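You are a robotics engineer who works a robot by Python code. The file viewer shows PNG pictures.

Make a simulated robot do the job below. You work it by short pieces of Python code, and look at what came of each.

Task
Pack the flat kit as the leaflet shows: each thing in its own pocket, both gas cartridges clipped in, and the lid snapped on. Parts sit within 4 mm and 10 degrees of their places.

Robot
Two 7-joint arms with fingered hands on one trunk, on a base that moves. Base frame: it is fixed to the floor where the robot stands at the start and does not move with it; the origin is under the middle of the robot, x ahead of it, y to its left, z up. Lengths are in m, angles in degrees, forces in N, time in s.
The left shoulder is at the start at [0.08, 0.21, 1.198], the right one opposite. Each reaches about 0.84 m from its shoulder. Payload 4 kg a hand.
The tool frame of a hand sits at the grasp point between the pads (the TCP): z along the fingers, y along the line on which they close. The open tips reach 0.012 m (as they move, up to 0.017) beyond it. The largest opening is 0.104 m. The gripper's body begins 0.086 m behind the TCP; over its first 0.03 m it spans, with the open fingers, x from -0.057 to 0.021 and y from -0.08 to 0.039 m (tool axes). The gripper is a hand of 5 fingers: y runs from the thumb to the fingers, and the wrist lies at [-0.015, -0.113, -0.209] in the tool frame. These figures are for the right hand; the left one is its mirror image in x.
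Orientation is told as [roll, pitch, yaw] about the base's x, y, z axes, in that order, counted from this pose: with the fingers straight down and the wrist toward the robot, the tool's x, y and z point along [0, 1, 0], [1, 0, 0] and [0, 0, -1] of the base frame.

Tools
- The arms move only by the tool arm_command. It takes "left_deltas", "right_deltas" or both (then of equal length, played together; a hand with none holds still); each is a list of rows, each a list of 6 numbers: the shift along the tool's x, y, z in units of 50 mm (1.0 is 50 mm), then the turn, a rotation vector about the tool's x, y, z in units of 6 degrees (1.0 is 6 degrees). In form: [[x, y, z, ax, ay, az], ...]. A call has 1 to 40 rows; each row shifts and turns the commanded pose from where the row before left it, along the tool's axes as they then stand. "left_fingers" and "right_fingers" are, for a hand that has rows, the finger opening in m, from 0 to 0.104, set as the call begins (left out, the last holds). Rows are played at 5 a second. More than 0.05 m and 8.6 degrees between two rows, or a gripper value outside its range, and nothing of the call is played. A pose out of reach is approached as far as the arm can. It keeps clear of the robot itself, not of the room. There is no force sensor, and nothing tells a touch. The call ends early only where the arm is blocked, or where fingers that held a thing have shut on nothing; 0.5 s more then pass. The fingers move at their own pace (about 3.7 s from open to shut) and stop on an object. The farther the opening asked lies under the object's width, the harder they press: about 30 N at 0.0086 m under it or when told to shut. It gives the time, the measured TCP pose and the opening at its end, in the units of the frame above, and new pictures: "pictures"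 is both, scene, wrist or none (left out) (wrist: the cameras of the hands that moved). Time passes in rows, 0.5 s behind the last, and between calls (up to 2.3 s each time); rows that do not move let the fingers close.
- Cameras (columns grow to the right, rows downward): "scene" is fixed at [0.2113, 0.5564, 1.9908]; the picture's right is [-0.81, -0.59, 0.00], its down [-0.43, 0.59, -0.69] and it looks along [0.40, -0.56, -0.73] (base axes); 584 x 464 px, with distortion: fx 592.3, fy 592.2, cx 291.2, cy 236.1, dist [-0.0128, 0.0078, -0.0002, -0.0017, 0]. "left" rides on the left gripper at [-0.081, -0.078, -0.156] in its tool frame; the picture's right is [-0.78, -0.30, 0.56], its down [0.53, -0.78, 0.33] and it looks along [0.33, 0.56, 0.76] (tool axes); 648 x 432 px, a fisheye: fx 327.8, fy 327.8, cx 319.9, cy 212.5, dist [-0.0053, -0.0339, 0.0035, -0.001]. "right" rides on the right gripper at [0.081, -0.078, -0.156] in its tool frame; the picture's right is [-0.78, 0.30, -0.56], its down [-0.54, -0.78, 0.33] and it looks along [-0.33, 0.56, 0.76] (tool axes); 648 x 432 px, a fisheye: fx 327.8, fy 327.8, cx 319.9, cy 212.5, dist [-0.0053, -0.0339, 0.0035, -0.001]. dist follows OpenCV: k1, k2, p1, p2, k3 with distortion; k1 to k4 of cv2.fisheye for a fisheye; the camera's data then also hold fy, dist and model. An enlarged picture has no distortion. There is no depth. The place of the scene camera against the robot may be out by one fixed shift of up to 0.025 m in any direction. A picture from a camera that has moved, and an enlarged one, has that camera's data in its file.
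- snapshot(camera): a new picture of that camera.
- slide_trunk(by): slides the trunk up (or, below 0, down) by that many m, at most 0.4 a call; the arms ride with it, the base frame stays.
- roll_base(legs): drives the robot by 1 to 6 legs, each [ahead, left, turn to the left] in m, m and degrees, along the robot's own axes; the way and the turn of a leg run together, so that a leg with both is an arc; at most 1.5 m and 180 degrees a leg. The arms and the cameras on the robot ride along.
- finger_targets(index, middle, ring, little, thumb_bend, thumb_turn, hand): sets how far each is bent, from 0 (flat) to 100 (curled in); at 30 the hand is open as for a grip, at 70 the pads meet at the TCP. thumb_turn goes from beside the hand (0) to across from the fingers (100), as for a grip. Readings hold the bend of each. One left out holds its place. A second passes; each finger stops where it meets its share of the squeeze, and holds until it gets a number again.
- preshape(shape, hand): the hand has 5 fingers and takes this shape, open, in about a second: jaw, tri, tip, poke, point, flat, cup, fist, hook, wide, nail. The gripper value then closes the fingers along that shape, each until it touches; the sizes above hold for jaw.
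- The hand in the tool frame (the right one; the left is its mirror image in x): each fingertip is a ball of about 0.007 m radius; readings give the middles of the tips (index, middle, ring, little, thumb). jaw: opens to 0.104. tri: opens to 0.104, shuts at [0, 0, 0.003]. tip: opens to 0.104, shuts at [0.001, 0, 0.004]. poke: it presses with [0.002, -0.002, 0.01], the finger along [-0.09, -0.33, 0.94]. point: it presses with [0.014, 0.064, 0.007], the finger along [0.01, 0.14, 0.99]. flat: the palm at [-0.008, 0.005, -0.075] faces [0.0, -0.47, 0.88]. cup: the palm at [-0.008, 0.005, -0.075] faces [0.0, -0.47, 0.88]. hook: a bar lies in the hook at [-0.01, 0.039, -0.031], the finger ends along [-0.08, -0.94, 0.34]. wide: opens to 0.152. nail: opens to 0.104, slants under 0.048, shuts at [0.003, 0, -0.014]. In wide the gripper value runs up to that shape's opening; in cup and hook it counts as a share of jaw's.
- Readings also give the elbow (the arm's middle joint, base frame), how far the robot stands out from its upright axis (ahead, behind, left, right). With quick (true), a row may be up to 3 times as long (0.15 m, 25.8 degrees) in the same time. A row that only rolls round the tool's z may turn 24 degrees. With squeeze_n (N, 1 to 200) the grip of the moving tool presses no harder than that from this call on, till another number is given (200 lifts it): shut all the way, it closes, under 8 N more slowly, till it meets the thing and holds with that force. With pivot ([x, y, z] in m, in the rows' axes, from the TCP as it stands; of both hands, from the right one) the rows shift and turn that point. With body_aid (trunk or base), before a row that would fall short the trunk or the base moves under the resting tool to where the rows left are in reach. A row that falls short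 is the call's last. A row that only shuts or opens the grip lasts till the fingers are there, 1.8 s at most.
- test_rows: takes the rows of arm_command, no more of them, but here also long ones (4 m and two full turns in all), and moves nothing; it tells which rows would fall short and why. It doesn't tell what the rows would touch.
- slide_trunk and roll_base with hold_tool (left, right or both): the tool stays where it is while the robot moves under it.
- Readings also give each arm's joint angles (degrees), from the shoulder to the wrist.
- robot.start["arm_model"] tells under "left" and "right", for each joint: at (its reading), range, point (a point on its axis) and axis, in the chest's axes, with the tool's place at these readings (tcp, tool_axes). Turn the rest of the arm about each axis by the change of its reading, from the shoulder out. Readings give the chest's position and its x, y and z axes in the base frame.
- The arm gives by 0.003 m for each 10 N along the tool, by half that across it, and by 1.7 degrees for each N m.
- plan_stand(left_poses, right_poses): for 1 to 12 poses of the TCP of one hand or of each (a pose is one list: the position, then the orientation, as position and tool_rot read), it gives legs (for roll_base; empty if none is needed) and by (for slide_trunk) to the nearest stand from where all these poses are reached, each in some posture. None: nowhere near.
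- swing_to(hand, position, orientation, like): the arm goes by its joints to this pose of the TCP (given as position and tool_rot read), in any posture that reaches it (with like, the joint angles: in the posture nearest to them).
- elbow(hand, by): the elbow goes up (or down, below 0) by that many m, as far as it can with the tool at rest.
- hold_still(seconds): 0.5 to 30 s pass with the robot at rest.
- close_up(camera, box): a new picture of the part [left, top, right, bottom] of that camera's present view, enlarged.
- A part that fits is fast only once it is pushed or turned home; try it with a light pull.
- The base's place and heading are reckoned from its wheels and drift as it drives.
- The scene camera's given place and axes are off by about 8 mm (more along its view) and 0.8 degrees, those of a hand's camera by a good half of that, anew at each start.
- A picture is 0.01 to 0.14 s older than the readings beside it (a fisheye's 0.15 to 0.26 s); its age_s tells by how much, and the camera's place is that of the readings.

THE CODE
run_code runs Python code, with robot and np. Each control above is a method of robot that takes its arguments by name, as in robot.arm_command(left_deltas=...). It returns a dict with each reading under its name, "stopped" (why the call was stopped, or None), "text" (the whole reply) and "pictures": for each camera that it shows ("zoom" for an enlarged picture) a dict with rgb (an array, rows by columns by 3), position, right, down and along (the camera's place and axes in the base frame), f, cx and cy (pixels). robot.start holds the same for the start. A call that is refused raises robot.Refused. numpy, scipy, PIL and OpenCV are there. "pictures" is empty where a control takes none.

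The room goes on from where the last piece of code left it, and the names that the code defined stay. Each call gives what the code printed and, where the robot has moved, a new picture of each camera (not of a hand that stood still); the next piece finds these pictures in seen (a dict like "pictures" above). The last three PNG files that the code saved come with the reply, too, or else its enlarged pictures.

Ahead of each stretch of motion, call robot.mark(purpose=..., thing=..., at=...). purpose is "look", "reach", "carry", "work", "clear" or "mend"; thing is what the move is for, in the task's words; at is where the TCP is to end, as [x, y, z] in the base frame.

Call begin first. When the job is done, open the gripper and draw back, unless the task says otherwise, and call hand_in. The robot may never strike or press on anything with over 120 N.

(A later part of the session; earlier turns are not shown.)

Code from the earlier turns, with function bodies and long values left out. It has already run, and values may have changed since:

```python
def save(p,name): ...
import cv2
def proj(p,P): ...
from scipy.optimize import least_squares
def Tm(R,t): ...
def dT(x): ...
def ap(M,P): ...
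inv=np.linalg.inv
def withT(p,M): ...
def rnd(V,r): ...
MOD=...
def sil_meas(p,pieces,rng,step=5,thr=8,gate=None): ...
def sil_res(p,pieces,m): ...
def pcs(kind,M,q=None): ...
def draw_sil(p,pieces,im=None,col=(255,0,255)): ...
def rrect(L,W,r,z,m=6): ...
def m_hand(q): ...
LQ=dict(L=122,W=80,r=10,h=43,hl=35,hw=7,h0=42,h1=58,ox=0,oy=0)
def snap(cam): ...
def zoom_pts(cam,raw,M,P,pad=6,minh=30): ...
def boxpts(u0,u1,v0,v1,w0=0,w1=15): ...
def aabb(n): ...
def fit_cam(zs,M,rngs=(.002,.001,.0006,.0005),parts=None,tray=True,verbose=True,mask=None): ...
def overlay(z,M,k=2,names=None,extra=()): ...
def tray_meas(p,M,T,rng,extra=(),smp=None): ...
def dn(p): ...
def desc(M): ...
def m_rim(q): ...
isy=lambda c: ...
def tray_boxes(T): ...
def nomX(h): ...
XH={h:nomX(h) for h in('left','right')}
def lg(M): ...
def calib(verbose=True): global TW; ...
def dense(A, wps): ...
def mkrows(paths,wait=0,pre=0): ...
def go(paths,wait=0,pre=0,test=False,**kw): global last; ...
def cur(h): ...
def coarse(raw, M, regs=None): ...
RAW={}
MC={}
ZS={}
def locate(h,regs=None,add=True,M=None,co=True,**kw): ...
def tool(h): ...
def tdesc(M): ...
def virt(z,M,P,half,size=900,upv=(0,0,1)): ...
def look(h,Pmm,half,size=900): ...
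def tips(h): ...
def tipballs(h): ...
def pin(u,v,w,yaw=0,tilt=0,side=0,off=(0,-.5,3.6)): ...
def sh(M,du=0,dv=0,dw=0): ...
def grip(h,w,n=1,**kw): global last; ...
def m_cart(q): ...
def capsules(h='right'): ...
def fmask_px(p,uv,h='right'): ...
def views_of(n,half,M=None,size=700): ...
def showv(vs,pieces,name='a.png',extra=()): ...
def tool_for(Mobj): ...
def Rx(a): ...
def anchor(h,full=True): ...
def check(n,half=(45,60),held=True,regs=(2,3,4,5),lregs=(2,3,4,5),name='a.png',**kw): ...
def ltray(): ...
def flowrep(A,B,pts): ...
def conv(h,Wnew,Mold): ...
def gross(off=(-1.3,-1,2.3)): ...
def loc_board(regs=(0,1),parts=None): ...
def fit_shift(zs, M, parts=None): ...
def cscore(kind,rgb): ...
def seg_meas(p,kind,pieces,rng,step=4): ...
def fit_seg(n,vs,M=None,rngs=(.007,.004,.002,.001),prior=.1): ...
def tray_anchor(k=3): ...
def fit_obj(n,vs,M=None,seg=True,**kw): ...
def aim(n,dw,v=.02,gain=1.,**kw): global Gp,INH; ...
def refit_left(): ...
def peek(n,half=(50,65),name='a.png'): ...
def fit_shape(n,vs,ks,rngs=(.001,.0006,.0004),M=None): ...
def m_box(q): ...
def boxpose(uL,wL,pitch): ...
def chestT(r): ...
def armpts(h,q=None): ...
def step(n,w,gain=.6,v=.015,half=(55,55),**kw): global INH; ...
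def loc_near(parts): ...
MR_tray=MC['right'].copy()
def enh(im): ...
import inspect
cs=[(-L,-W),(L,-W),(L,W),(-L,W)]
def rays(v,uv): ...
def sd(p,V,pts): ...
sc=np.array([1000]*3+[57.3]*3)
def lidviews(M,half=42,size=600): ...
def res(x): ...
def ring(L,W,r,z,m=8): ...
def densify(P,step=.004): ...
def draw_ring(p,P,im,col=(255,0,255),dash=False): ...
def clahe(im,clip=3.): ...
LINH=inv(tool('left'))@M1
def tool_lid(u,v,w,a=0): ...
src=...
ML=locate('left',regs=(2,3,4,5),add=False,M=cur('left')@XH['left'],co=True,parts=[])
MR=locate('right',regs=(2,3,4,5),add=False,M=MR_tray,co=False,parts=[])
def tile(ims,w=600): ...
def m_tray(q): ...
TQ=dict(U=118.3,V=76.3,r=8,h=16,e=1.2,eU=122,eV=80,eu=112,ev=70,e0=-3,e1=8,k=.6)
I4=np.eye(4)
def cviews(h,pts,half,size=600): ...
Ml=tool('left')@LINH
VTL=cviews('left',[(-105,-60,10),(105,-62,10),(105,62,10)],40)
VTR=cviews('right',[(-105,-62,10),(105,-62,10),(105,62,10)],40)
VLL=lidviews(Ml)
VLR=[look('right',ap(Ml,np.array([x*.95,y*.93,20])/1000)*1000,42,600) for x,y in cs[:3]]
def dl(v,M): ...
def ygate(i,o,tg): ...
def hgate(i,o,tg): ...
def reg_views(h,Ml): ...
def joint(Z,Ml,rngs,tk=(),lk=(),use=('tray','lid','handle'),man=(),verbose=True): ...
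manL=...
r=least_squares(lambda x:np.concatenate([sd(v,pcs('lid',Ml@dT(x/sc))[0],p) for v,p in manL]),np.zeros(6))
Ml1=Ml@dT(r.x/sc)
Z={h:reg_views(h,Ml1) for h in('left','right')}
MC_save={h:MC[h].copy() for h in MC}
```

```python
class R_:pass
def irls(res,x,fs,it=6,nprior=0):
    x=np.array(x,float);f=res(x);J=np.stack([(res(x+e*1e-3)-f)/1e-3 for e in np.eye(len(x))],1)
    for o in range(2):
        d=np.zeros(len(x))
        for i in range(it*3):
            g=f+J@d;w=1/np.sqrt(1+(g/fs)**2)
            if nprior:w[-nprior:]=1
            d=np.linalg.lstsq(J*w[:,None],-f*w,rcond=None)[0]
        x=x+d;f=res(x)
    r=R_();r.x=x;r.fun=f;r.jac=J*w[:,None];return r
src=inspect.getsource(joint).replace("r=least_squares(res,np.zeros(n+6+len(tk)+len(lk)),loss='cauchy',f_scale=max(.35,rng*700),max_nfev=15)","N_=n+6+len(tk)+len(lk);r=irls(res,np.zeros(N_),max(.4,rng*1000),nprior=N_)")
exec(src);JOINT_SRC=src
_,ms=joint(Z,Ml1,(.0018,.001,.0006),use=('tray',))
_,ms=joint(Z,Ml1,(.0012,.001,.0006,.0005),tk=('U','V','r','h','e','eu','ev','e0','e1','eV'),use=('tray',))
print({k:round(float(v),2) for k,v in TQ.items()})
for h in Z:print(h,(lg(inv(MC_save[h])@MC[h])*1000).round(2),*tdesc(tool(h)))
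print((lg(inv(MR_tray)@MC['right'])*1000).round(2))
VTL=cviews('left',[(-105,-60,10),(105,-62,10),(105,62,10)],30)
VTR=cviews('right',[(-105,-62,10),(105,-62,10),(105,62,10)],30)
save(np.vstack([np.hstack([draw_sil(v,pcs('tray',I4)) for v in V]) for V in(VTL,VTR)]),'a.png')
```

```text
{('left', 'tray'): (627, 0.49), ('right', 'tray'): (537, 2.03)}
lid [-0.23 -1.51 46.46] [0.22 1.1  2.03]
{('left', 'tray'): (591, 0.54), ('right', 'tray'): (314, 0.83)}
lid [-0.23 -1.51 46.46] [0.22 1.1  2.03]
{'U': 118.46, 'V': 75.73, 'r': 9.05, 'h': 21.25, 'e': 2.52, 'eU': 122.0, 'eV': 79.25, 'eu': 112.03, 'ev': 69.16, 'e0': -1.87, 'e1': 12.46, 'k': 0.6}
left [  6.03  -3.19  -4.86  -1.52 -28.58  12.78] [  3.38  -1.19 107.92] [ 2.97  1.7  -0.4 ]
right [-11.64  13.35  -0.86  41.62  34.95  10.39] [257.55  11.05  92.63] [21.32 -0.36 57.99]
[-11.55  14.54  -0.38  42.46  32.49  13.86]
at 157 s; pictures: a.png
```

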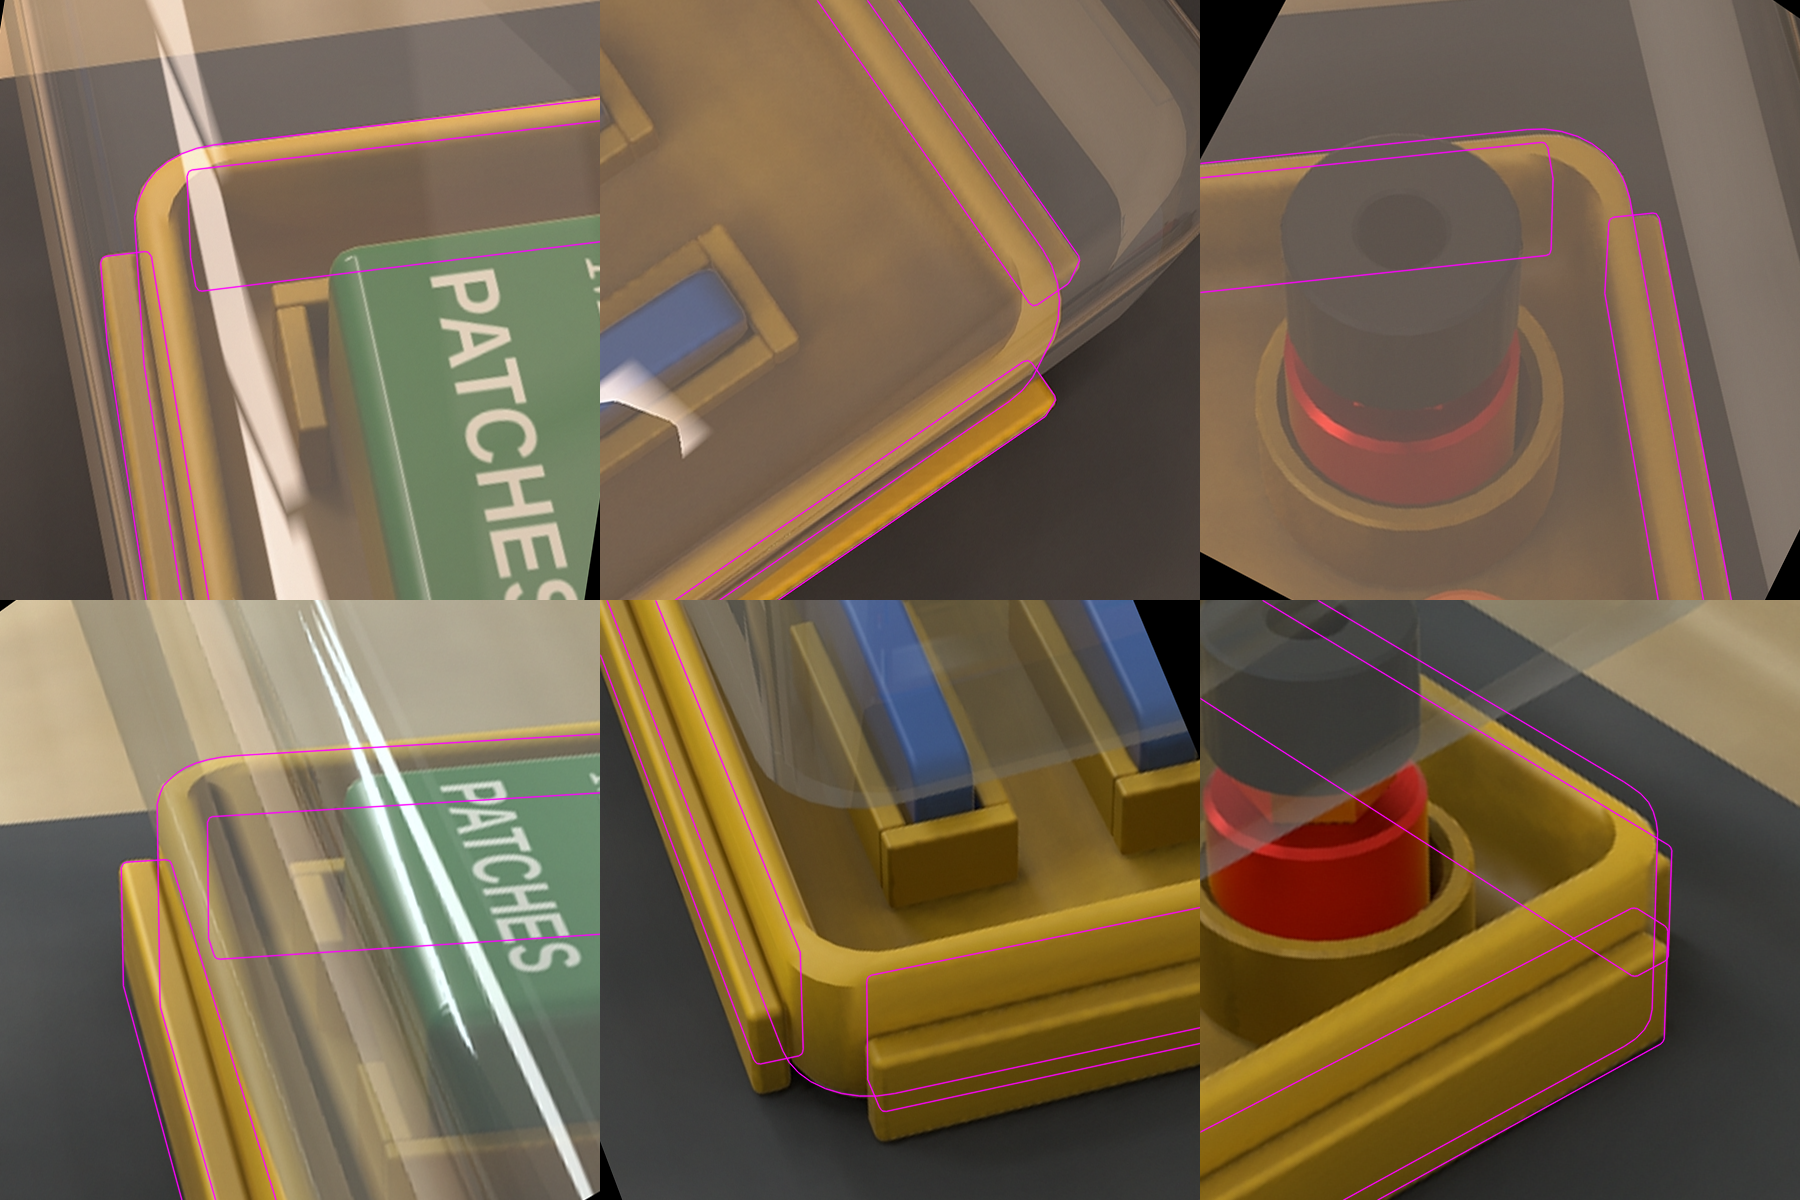

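```python
def sil_res2(p,pieces,m):
    I,tg,n,w=m;o=np.zeros(len(I))
    for k,V in enumerate(pieces):
        j=I==k
        if j.any():o[j]=-sd(p,V,tg[j])
    return o*w
JOINT_SRC=JOINT_SRC.replace('sil_res(','sil_res2(');exec(JOINT_SRC)
TQ.update(U=118.3,V=76.3,r=8,h=16,e=1.2,eU=122,eV=80,eu=112,ev=70,e0=-3,e1=8,k=.6)
for h in Z:MC[h]=MC_save[h].copy()
_,ms=joint(Z,Ml1,(.0018,.001,.0008),use=('tray',))
_,ms=joint(Z,Ml1,(.0012,.001,.0006,.0005),tk=('U','V','r','e','eu','ev','e0','eV'),use=('tray',))
print({k:round(float(v),2) for k,v in TQ.items()})
for h in Z:print(h,(lg(inv(MC_save[h])@MC[h])*1000).round(2),*tdesc(tool(h)))
print((lg(inv(MR_tray)@MC['right'])*1000).round(2))
VTL=cviews('left',[(-105,-60,10),(105,-62,10),(105,62,10)],30)
VTR=cviews('right',[(-105,-62,10),(105,-62,10),(105,62,10)],30)
save(np.vstack([np.hstack([draw_sil(v,pcs('tray',I4)) for v in V]) for V in(VTL,VTR)]),'a.png')
```

```text
{('left', 'tray'): (619, 0.14), ('right', 'tray'): (620, 0.2)}
lid [-0.23 -1.51 46.46] [0.22 1.1  2.03]
{('left', 'tray'): (627, 0.12), ('right', 'tray'): (630, 0.13)}
lid [-0.23 -1.51 46.46] [0.22 1.1  2.03]
{'U': 118.15, 'V': 76.07, 'r': 8.18, 'h': 16.0, 'e': 1.67, 'eU': 122.0, 'eV': 80.03, 'eu': 111.91, 'ev': 69.93, 'e0': -3.84, 'e1': 8.0, 'k': 0.6}
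left [ 0.1  -1.93 -0.41 -6.81 -0.04  4.4 ] [  0.41  -0.26 104.1 ] [ 2.01  0.25 -0.47]
right [-0.5   1.85 -0.23  4.73  0.94  1.71] [255.54  13.82  98.64] [18.47  0.26 58.04]
[-0.38  3.07  0.26  5.64 -1.58  5.12]
at 157 s; pictures: a.png
```

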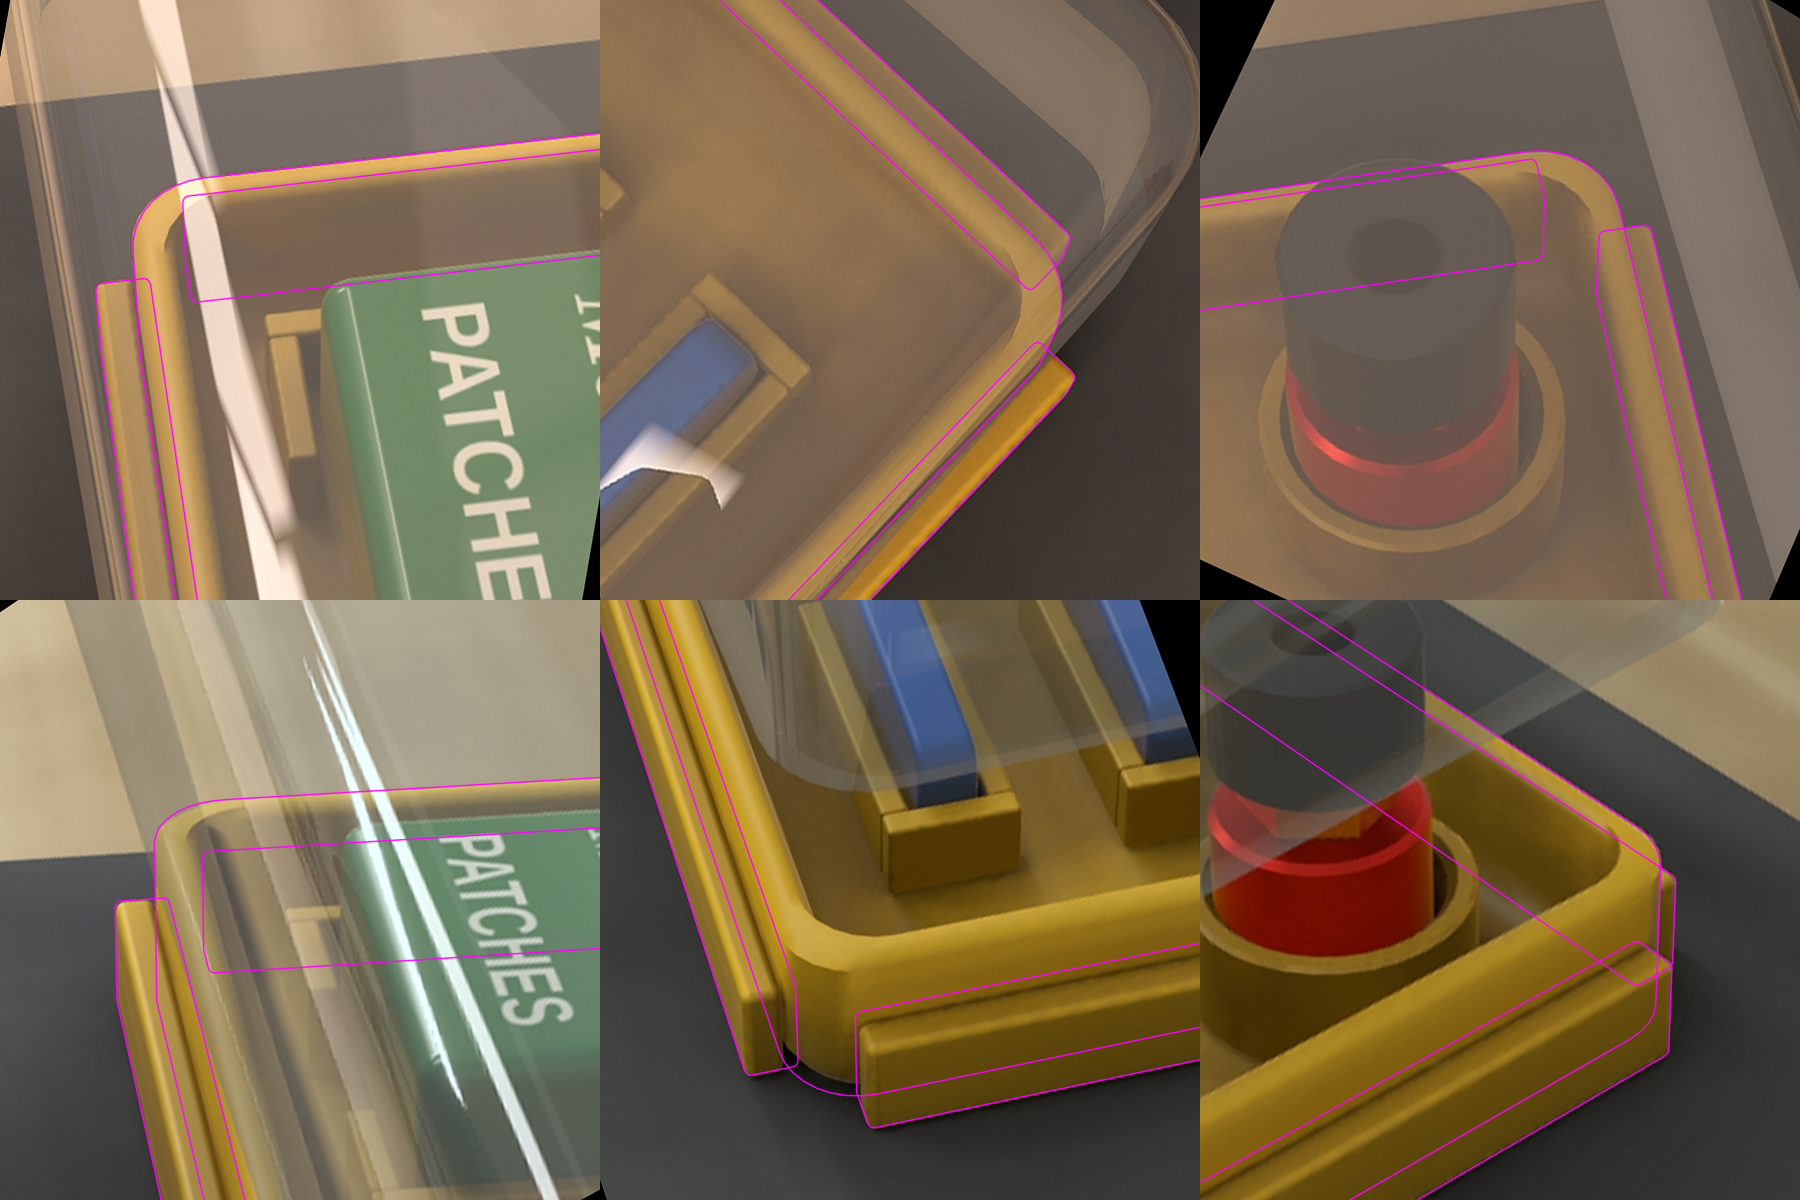

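```python
def m_lid(q):
    e=q.get('e',2.)
    return [np.array(rrect(q['L'],q['W'],q['r'],0,9)+sum([rrect(q['L']-e+e*np.cos(a),q['W']-e+e*np.cos(a),q['r']-e+e*np.cos(a),q['h']-e+e*np.sin(a),9) for a in np.linspace(0,np.pi/2,4)],[]))]
LQ['e']=2.;LQ_old=dict(LQ);MOD['lid']=(m_lid,LQ);MOD['handle']=(m_hand,LQ)
Ml2,ms=joint(Z,Ml1,(.0012,.001,.0008))
Ml2,ms=joint(Z,Ml2,(.001,.0008,.0006,.0005,.0004),lk=('L','W','r','h','e','hl','hw','h0','h1'),tk=('U','V','r','e','eu','ev','e0','eV','h'))
print({k:round(float(v),2) for k,v in LQ.items()});print({k:round(float(v),2) for k,v in TQ.items()})
for h in Z:print(h,*tdesc(tool(h)))
def lidshow(Ml,half=36,name='b.png',tray=False):
    V=[[look(h,ap(Ml,np.array([x*.95,y*.93,15])/1000)*1000,half,600) for x,y in cs[:3]] for h in('left','right')]
    save(np.vstack([np.hstack([dl(v,Ml) for v in V_]) for V_ in V]),name);return V
lidshow(Ml2);print(desc(inv(tool('left'))@Ml2))
```

```text
{('left', 'tray'): (623, 0.14), ('left', 'lid'): (698, 0.2), ('left', 'handle'): (79, 0.46), ('right', 'tray'): (627, 0.2), ('right', 'lid'): (853, 0.27), ('right', 'handle'): (133, 0.32)}
lid [-0.1  -1.9  46.67] [0.09 1.31 2.15]
{('left', 'tray'): (628, 0.04), ('left', 'lid'): (677, 0.08), ('left', 'handle'): (77, 0.11), ('right', 'tray'): (631, 0.03), ('right', 'lid'): (859, 0.19), ('right', 'handle'): (138, 0.14)}
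lid [-0.2  -1.96 46.97] [0.14 1.17 2.13]
{'L': 122.81, 'W': 80.36, 'r': 10.23, 'h': 42.01, 'hl': 35.44, 'hw': 7.89, 'h0': 42.47, 'h1': 59.92, 'ox': 0.0, 'oy': 0.0, 'e': 5.62}
{'U': 118.17, 'V': 76.12, 'r': 8.15, 'h': 16.57, 'e': 2.47, 'eU': 122.0, 'eV': 80.05, 'eu': 111.96, 'ev': 69.97, 'e0': -3.75, 'e1': 8.0, 'k': 0.6}
left [  0.54  -0.43 104.12] [ 2.1   0.32 -0.47]
right [255.69  13.92  98.87] [18.44  0.32 58.06]
(array([ 0.41, -3.62, 57.06]), array([178.02,  -0.94, 177.43]))
at 157 s; pictures: b.png
```

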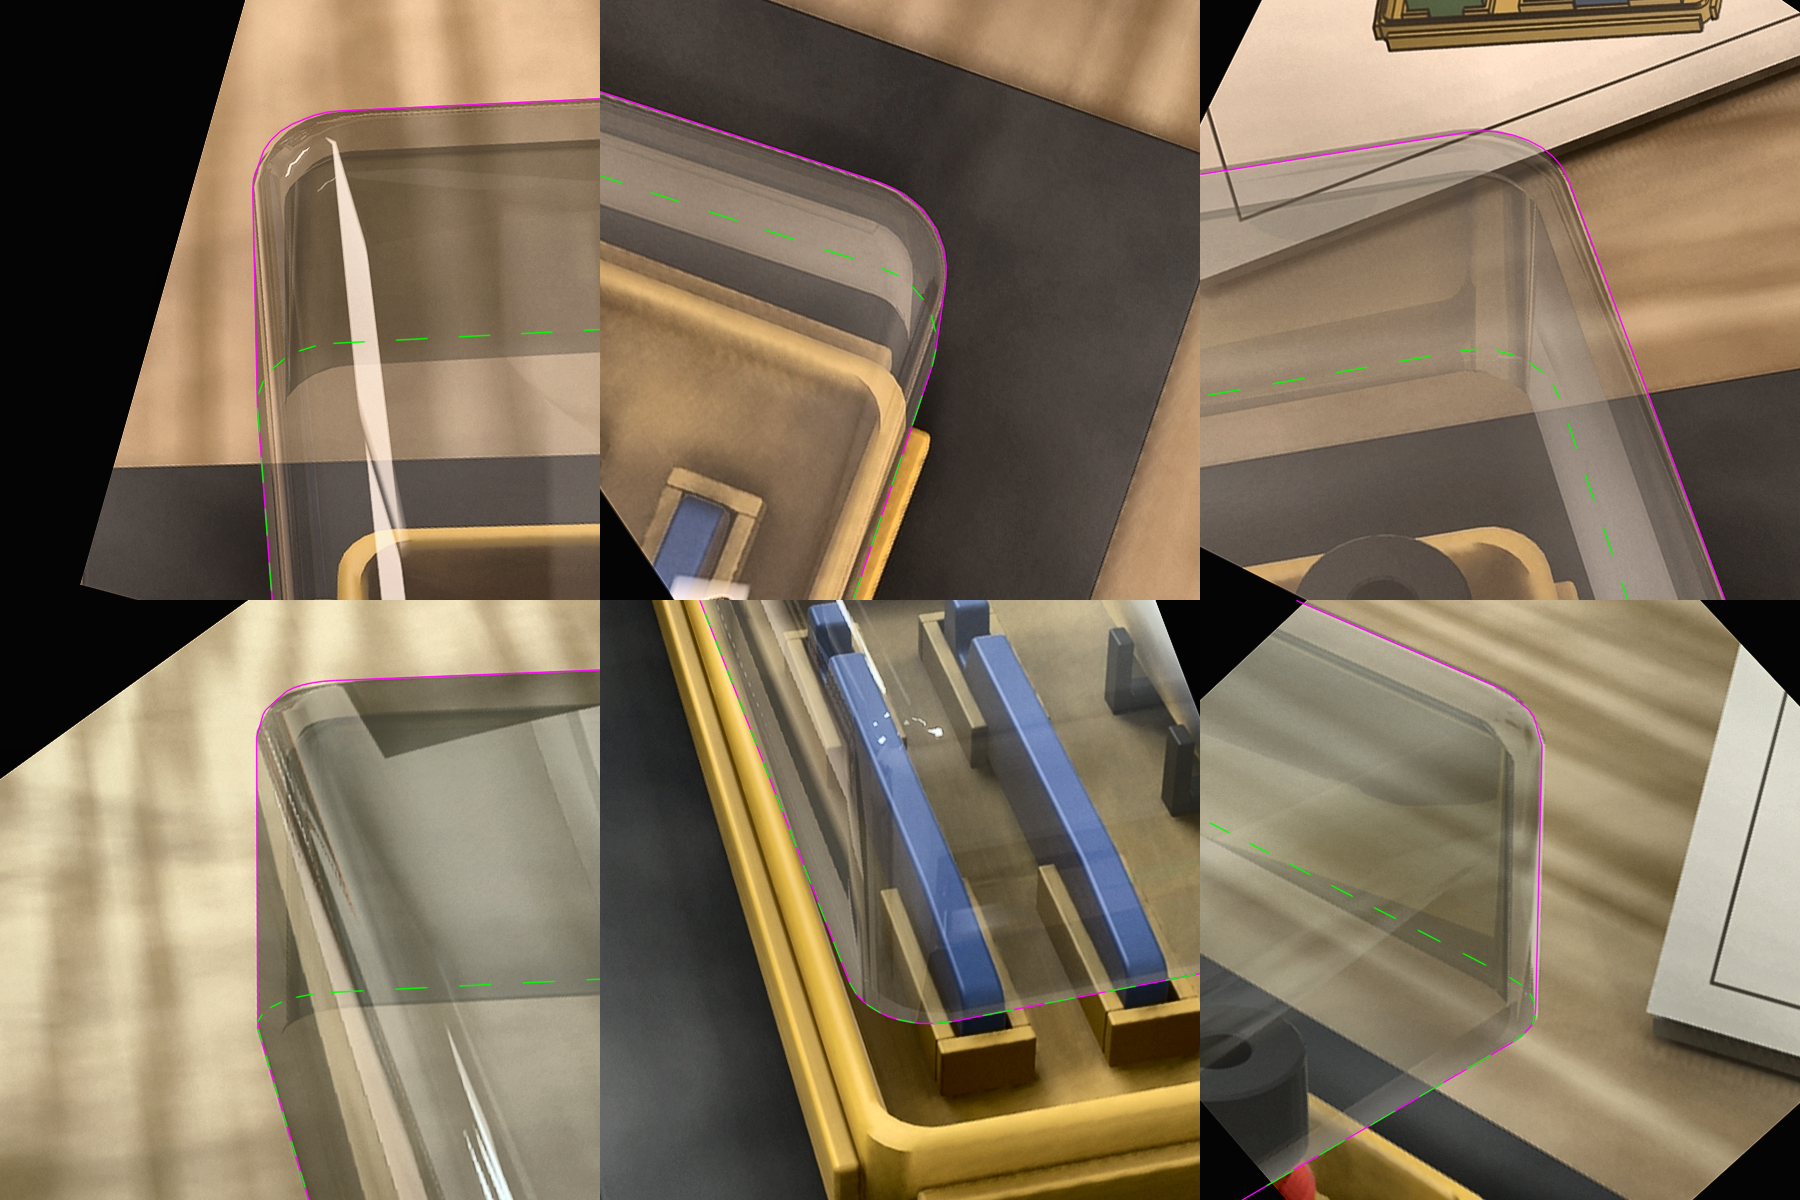

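```python
LQ.update(Li=119.,Wi=77.,ri=7.)
def m_lin(q):return [np.array(rrect(q['Li'],q['Wi'],q['ri'],0,9))]
MOD['lin']=(m_lin,LQ)
JOINT_SRC=JOINT_SRC.replace("('handle',Ml,hgate,8))","('handle',Ml,hgate,8),('lin',Ml,None,2.5))").replace("handle=pcs('handle',M,lq))","handle=pcs('handle',M,lq),lin=pcs('lin',M,lq))").replace("use=('tray','lid','handle')","use=('tray','lid','handle','lin')");exec(JOINT_SRC)
LQ.update(L=122.8,W=80.8)
Ml3,ms=joint(Z,sh(Ml2,0,.2,0),(.0008,.0006,.0005,.0004,.0003),lk=('L','W','r','h','e','hl','hw','h0','h1','Li','Wi','ri'),tk=('U','V','r','e','eu','ev','e0','eV','h'))
print({k:round(float(v),2) for k,v in LQ.items()});print({k:round(float(v),2) for k,v in TQ.items()})
for h in Z:print(h,*tdesc(tool(h)))
def dl(v,M):
    im=clahe(v['rgb'],2.);im=draw_sil(v,pcs('lid',M),im);return draw_ring(v,ap(M,ring(LQ['Li'],LQ['Wi'],LQ['ri'],0)),im,(0,255,0),True)
lidshow(Ml3);print(desc(inv(tool('left'))@Ml3))
```

```text
{('left', 'tray'): (627, 0.02), ('left', 'lid'): (688, 0.13), ('left', 'lin'): (614, 0.05), ('left', 'handle'): (68, 0.26), ('right', 'tray'): (626, 0.02), ('right', 'lid'): (862, 0.24), ('right', 'lin'): (603, 0.24), ('right', 'handle'): (139, 0.15)}
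lid [-0.26 -1.94 46.68] [0.14 1.11 2.12]
{'L': 122.9, 'W': 80.45, 'r': 10.01, 'h': 42.94, 'hl': 35.68, 'hw': 7.89, 'h0': 42.81, 'h1': 60.16, 'ox': 0.0, 'oy': 0.0, 'e': 6.84, 'Li': 119.19, 'Wi': 77.34, 'ri': 7.54}
{'U': 118.15, 'V': 76.18, 'r': 8.01, 'h': 17.11, 'e': 3.37, 'eU': 122.0, 'eV': 80.17, 'eu': 111.96, 'ev': 70.1, 'e0': -4.01, 'e1': 8.0, 'k': 0.6}
left [  0.29  -0.52 104.2 ] [ 2.1   0.2  -0.48]
right [256.16  13.78  99.01] [18.45  0.36 58.07]
(array([ 0.33, -3.52, 57.42]), array([178.03,  -1.01, 177.43]))
at 157 s; pictures: b.png
```

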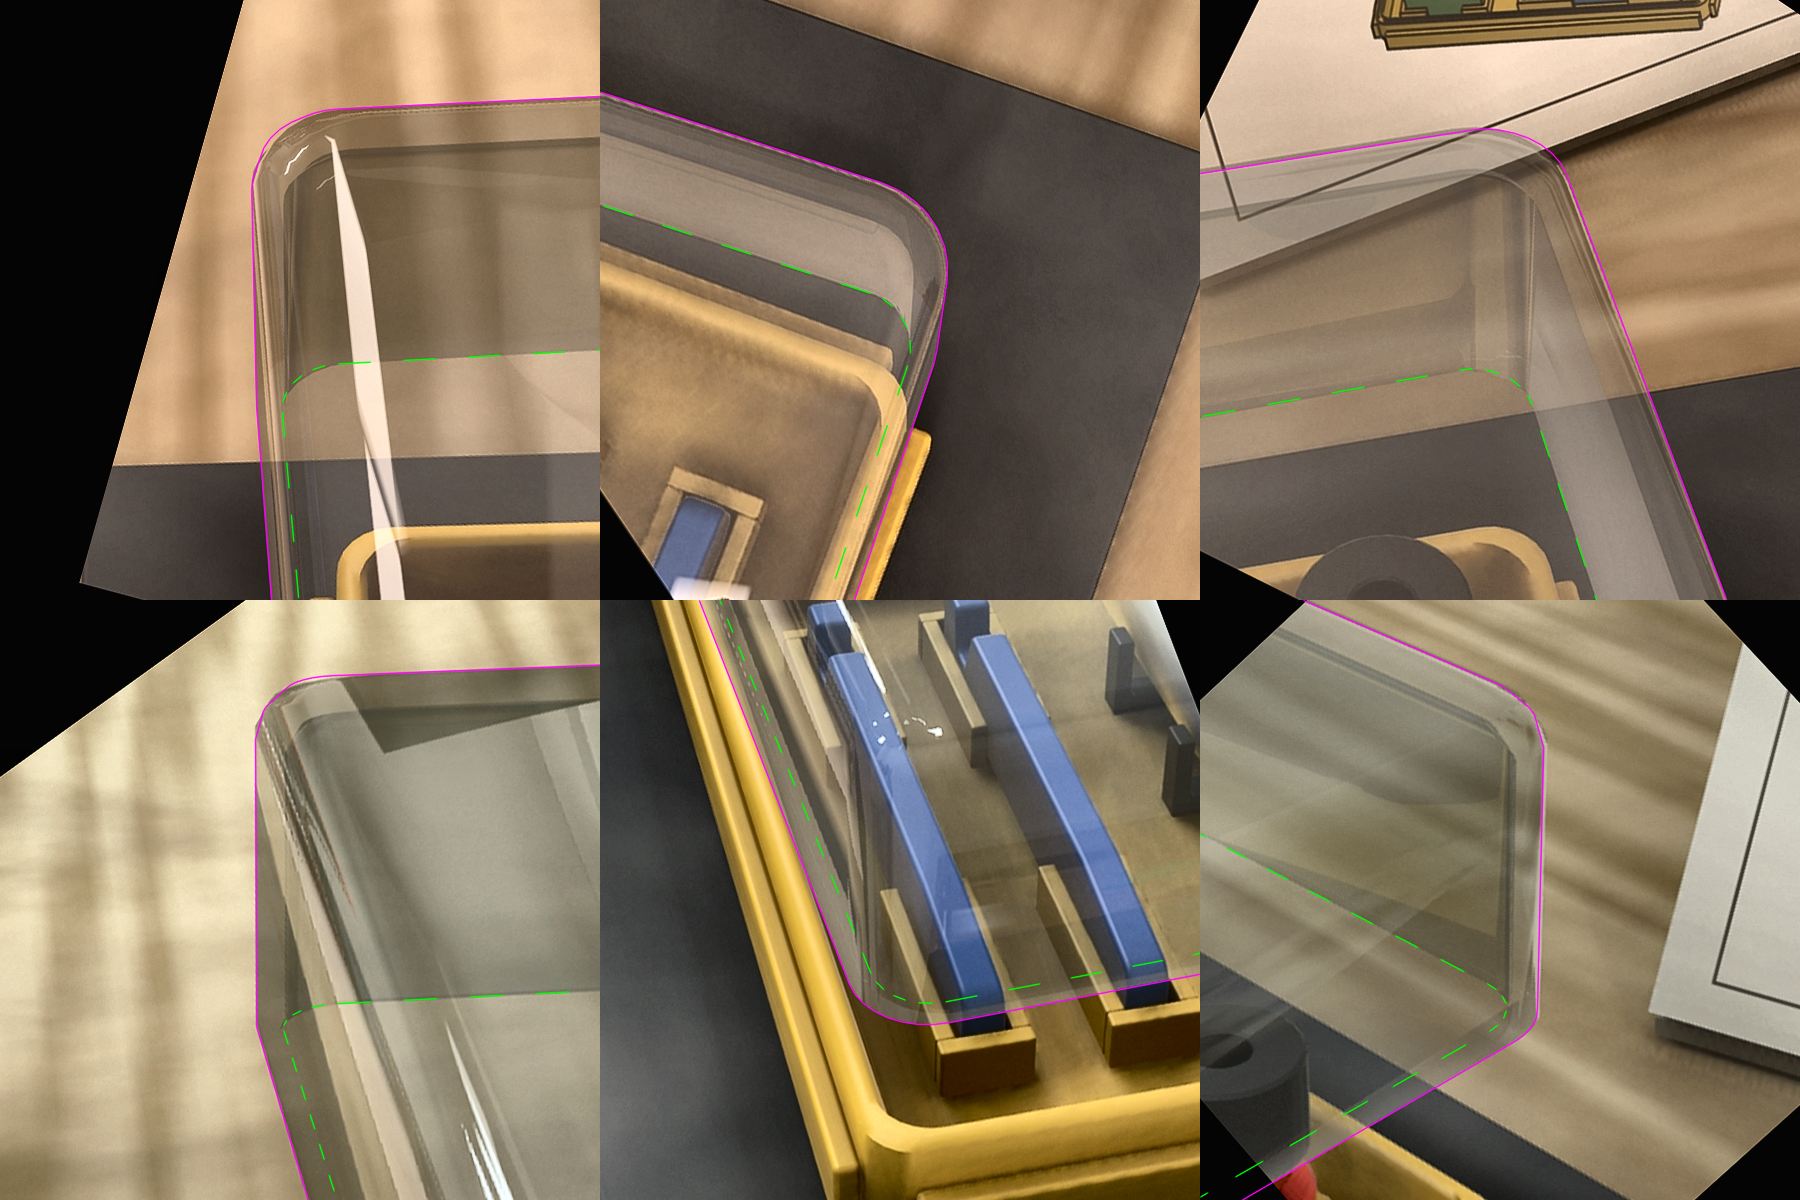

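```python
TQ.update(U=118.15,V=76.13,r=8.1,h=16.5,e=2.45,eV=80.05,eu=111.96,ev=70.,e0=-3.85)
LQ.update(L=122.75,W=80.6,h=42.2,e=5.8,Li=119.2,Wi=77.25,ri=7.5,hl=35.4,h0=42.5,h1=60.)
Ml3,ms=joint(Z,Ml3,(.0006,.0005,.0004))
anchor('left',full=True);LINH=inv(tool('left'))@Ml3
def lidmeas(show_=True,wide=True):
    global Z,Ml,LINH
    for h in('left','right'):RAW[h]=snap(h)
    MC['left']=cur('left')@XH['left'];M0=cur('left')@LINH
    Z={h:reg_views(h,M0) for h in('left','right')}
    joint(Z,M0,(.003,.002,.001,.0006),use=('tray',),verbose=False)
    M0=tool('left')@LINH
    Ml,ms=joint(Z,M0,(.0014,.001,.0007,.0005,.0004))
    print('tool',*tdesc(tool('left')),'cmd',*tdesc(cur('left')),'slip',(lg(inv(M0)@Ml)*sc).round(2))
    if show_:lidshow(Ml)
    return Ml
go({'left':[(tool_lid(0,0,20,0),.03,0)]})
Ml=lidmeas()
```

```text
{('left', 'tray'): (629, 0.14), ('left', 'lid'): (670, 0.24), ('left', 'lin'): (627, 0.13), ('left', 'handle'): (68, 0.08), ('right', 'tray'): (620, 0.02), ('right', 'lid'): (861, 0.27), ('right', 'lin'): (608, 0.26), ('right', 'handle'): (135, 0.24)}
lid [-0.28 -1.62 46.6 ] [0.03 1.13 2.12]
t 158.2 stopped None
left uvw [-1.   3.1 78.5] tilt,side,yaw [ 2.2  -0.72 -2.18] w 0.0089 tri bend [67.0, 66.0, 100.0, 100.0, 66.0, 100.0] q [-24.9, 4.6, -10.1, 108.3, -25.4, -83.3, 41.4]
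   tips [[-9.3, 10.4, 4.2], [7.6, 11.7, 3.8], [24.5, -3.9, -64.4], [37.1, -6.1, -71.2], [-0.2, -13.2, 2.2]]
   meas-cmd (tool axes, mm/mrad) [ 2.8 -0.1 -0.5  2.8  5.1  0.1]
{('left', 'tray'): (605, 0.19), ('left', 'lid'): (334, 0.62), ('left', 'lin'): (397, 0.4), ('left', 'handle'): (21, 0.88), ('right', 'tray'): (583, 0.16), ('right', 'lid'): (590, 0.46), ('right', 'lin'): (387, 0.69), ('right', 'handle'): (29, 0.26)}
lid [-0.73  0.84 22.06] [-0.18 -0.51  0.14]
tool [-0.94  2.57 80.02] [ 1.86 -1.   -1.99] cmd [-0.65  1.4  77.56] [ 2.   -0.99 -2.6 ] slip [-0.52 -0.07 -0.39 -0.24 -0.6  -0.47]
at 158 s; pictures: scene, left, b.png
```

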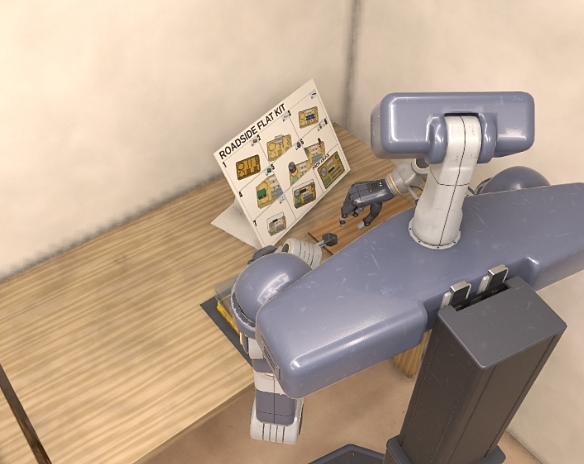

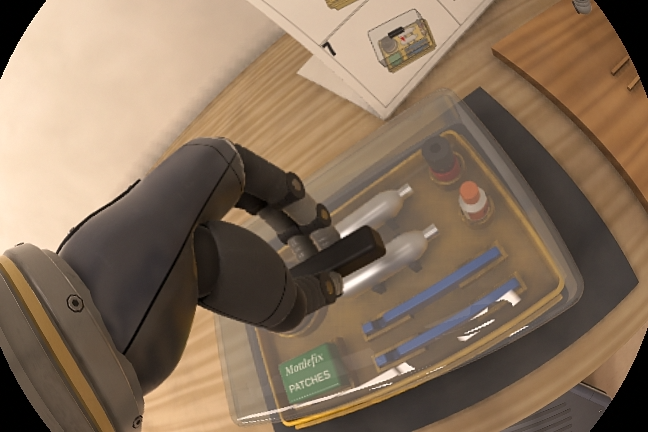

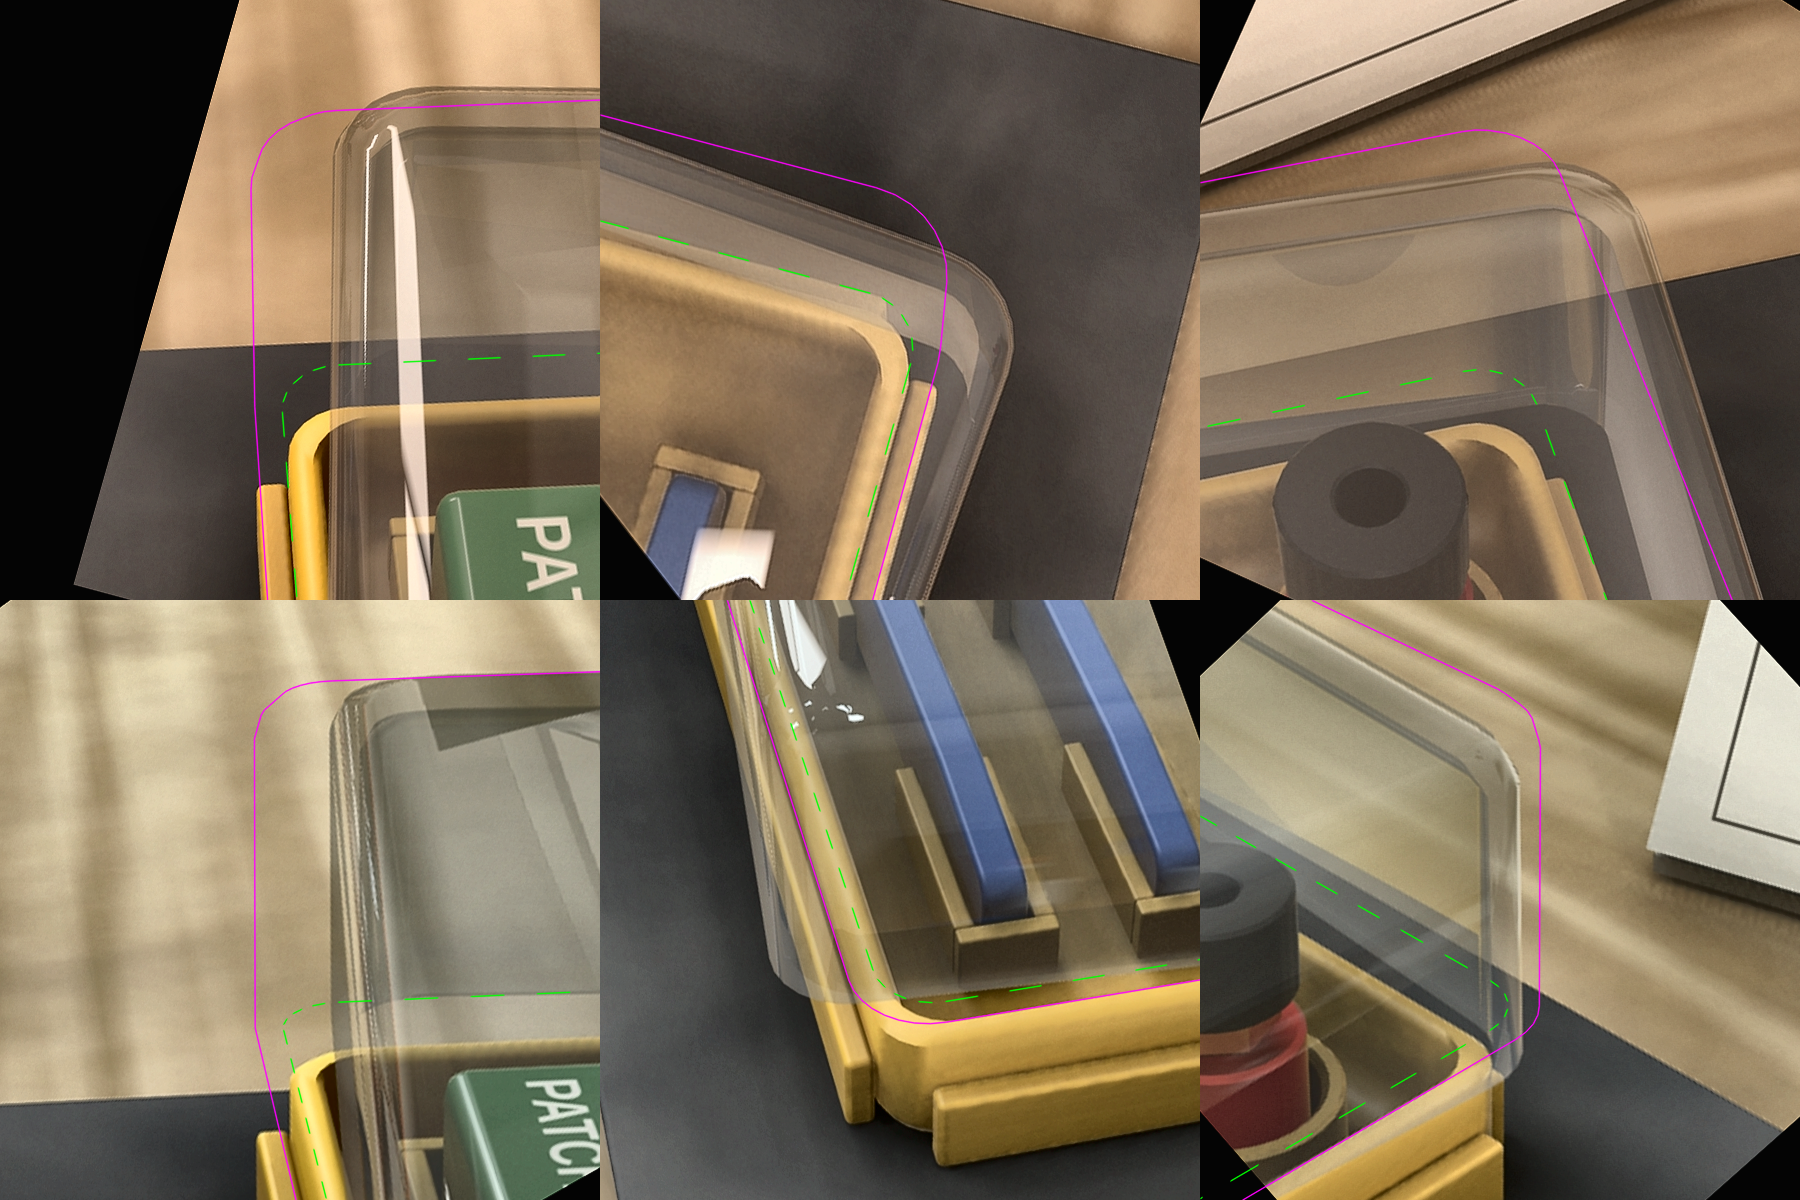

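```python
def lid_coarse(M0,yaws=np.arange(-7,7.01,.25),pitches=np.arange(-2,2.01,.5),rolls=np.arange(-2,2.01,1.)):
    G={}
    for h in Z:
        for i,z in enumerate(Z[h]):
            g=cv2.GaussianBlur(z['rgb'].astype(np.float32),(0,0),2.0);G[h,i]=(cv2.Sobel(g,cv2.CV_32F,1,0)/8,cv2.Sobel(g,cv2.CV_32F,0,1)/8,withT(z,MC[h]))
    P=np.vstack([densify(ring(LQ['Li'],LQ['Wi'],LQ['ri'],0),.006),densify(ring(LQ['L']-1.2,LQ['W']-1.2,9,LQ['h']-2.2),.006)]);Tn=np.roll(P,-1,0)-P;Tn/=np.linalg.norm(Tn,axis=1)[:,None]+1e-12
    A0={}
    for k,(gx,gy,q) in G.items():
        a=proj(q,ap(M0,P));H,W_=gx.shape[:2];ok=((a>-40)&(a<[W_+40,H+40])).all(1);t=proj(q,ap(M0,P+Tn*1e-4))-a;t/=np.linalg.norm(t,axis=1)[:,None]+1e-12;A0[k]=(ok,np.stack([-t[ok,1],t[ok,0]],1))
    Cp=Tm(np.eye(3),[0,0,.053])
    pose=lambda x:M0@Cp@dT(np.array(x)/sc)@inv(Cp)
    def score(x):
        Q=ap(pose(x),P);s=0
        for k,(gx,gy,q) in G.items():
            ok,n=A0[k]
            if not ok.any():continue
            a=proj(q,Q[ok]).astype(np.float32)[None]
            s+=np.minimum(np.linalg.norm(cv2.remap(gx,a,None,cv2.INTER_LINEAR)[0]*n[:,:1]+cv2.remap(gy,a,None,cv2.INTER_LINEAR)[0]*n[:,1:],axis=1),4).sum()
        return s
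    c=[[0,0,0,r_,p_,y_] for y_ in yaws for p_ in pitches for r_ in rolls];s=np.array([score(x) for x in c]);out=[]
    for j in np.argsort(-s)[:5]:
        b=np.array(c[j],float);sb=s[j]
        for st in(1,.5,.25):
            for it in range(8):
                cc=[b+sg*st*e*np.array([.8,.8,.8,.4,.3,.3]) for e in np.eye(6) for sg in(-1,1)];ss=[score(x) for x in cc]
                if max(ss)<=sb:break
                b=cc[int(np.argmax(ss))];sb=max(ss)
        out.append((sb,b))
    sb,b=max(out,key=lambda o:o[0]);print('coarse',b.round(2),round(sb));return pose(b)
def lidmeas(show_=True,snap_=True):
    global Z,Ml
    if snap_:
        for h in('left','right'):RAW[h]=snap(h)
        MC['left']=cur('left')@XH['left'];M0=cur('left')@LINH
        Z={h:reg_views(h,M0) for h in('left','right')}
    joint(Z,Ml,(.003,.002,.001,.0006),use=('tray',),verbose=False)
    M0=tool('left')@LINH
    Ml,ms=joint(Z,lid_coarse(M0),(.0012,.0009,.0007,.0005,.0004))
    print('tool',*tdesc(tool('left')),'cmd',*tdesc(cur('left')),'in hand',*desc(inv(tool('left'))@Ml))
    if show_:lidshow(Ml)
    return Ml
import time;t0=time.time();Ml=lidmeas(snap_=False);print(time.time()-t0)
```

```text
coarse [ 0.2  -0.4  -0.4   0.5  -1.   -5.18] 2777
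{('left', 'tray'): (607, 0.1), ('left', 'lid'): (711, 0.19), ('left', 'lin'): (575, 0.39), ('left', 'handle'): (47, 0.52), ('right', 'tray'): (563, 0.26), ('right', 'lid'): (828, 0.41), ('right', 'lin'): (572, 0.32), ('right', 'handle'): (82, 0.26)}
lid [ 0.58  1.06 22.55] [ 0.19 -0.85 -4.54]
tool [-0.88  2.29 80.  ] [ 2.01 -0.95 -2.02] cmd [-0.65  1.4  77.56] [ 2.   -0.99 -2.6 ] in hand [-0.55 -3.2  57.39] [ 178.14   -0.01 -177.47]
25.59563660621643
at 158 s; pictures: b.png
```

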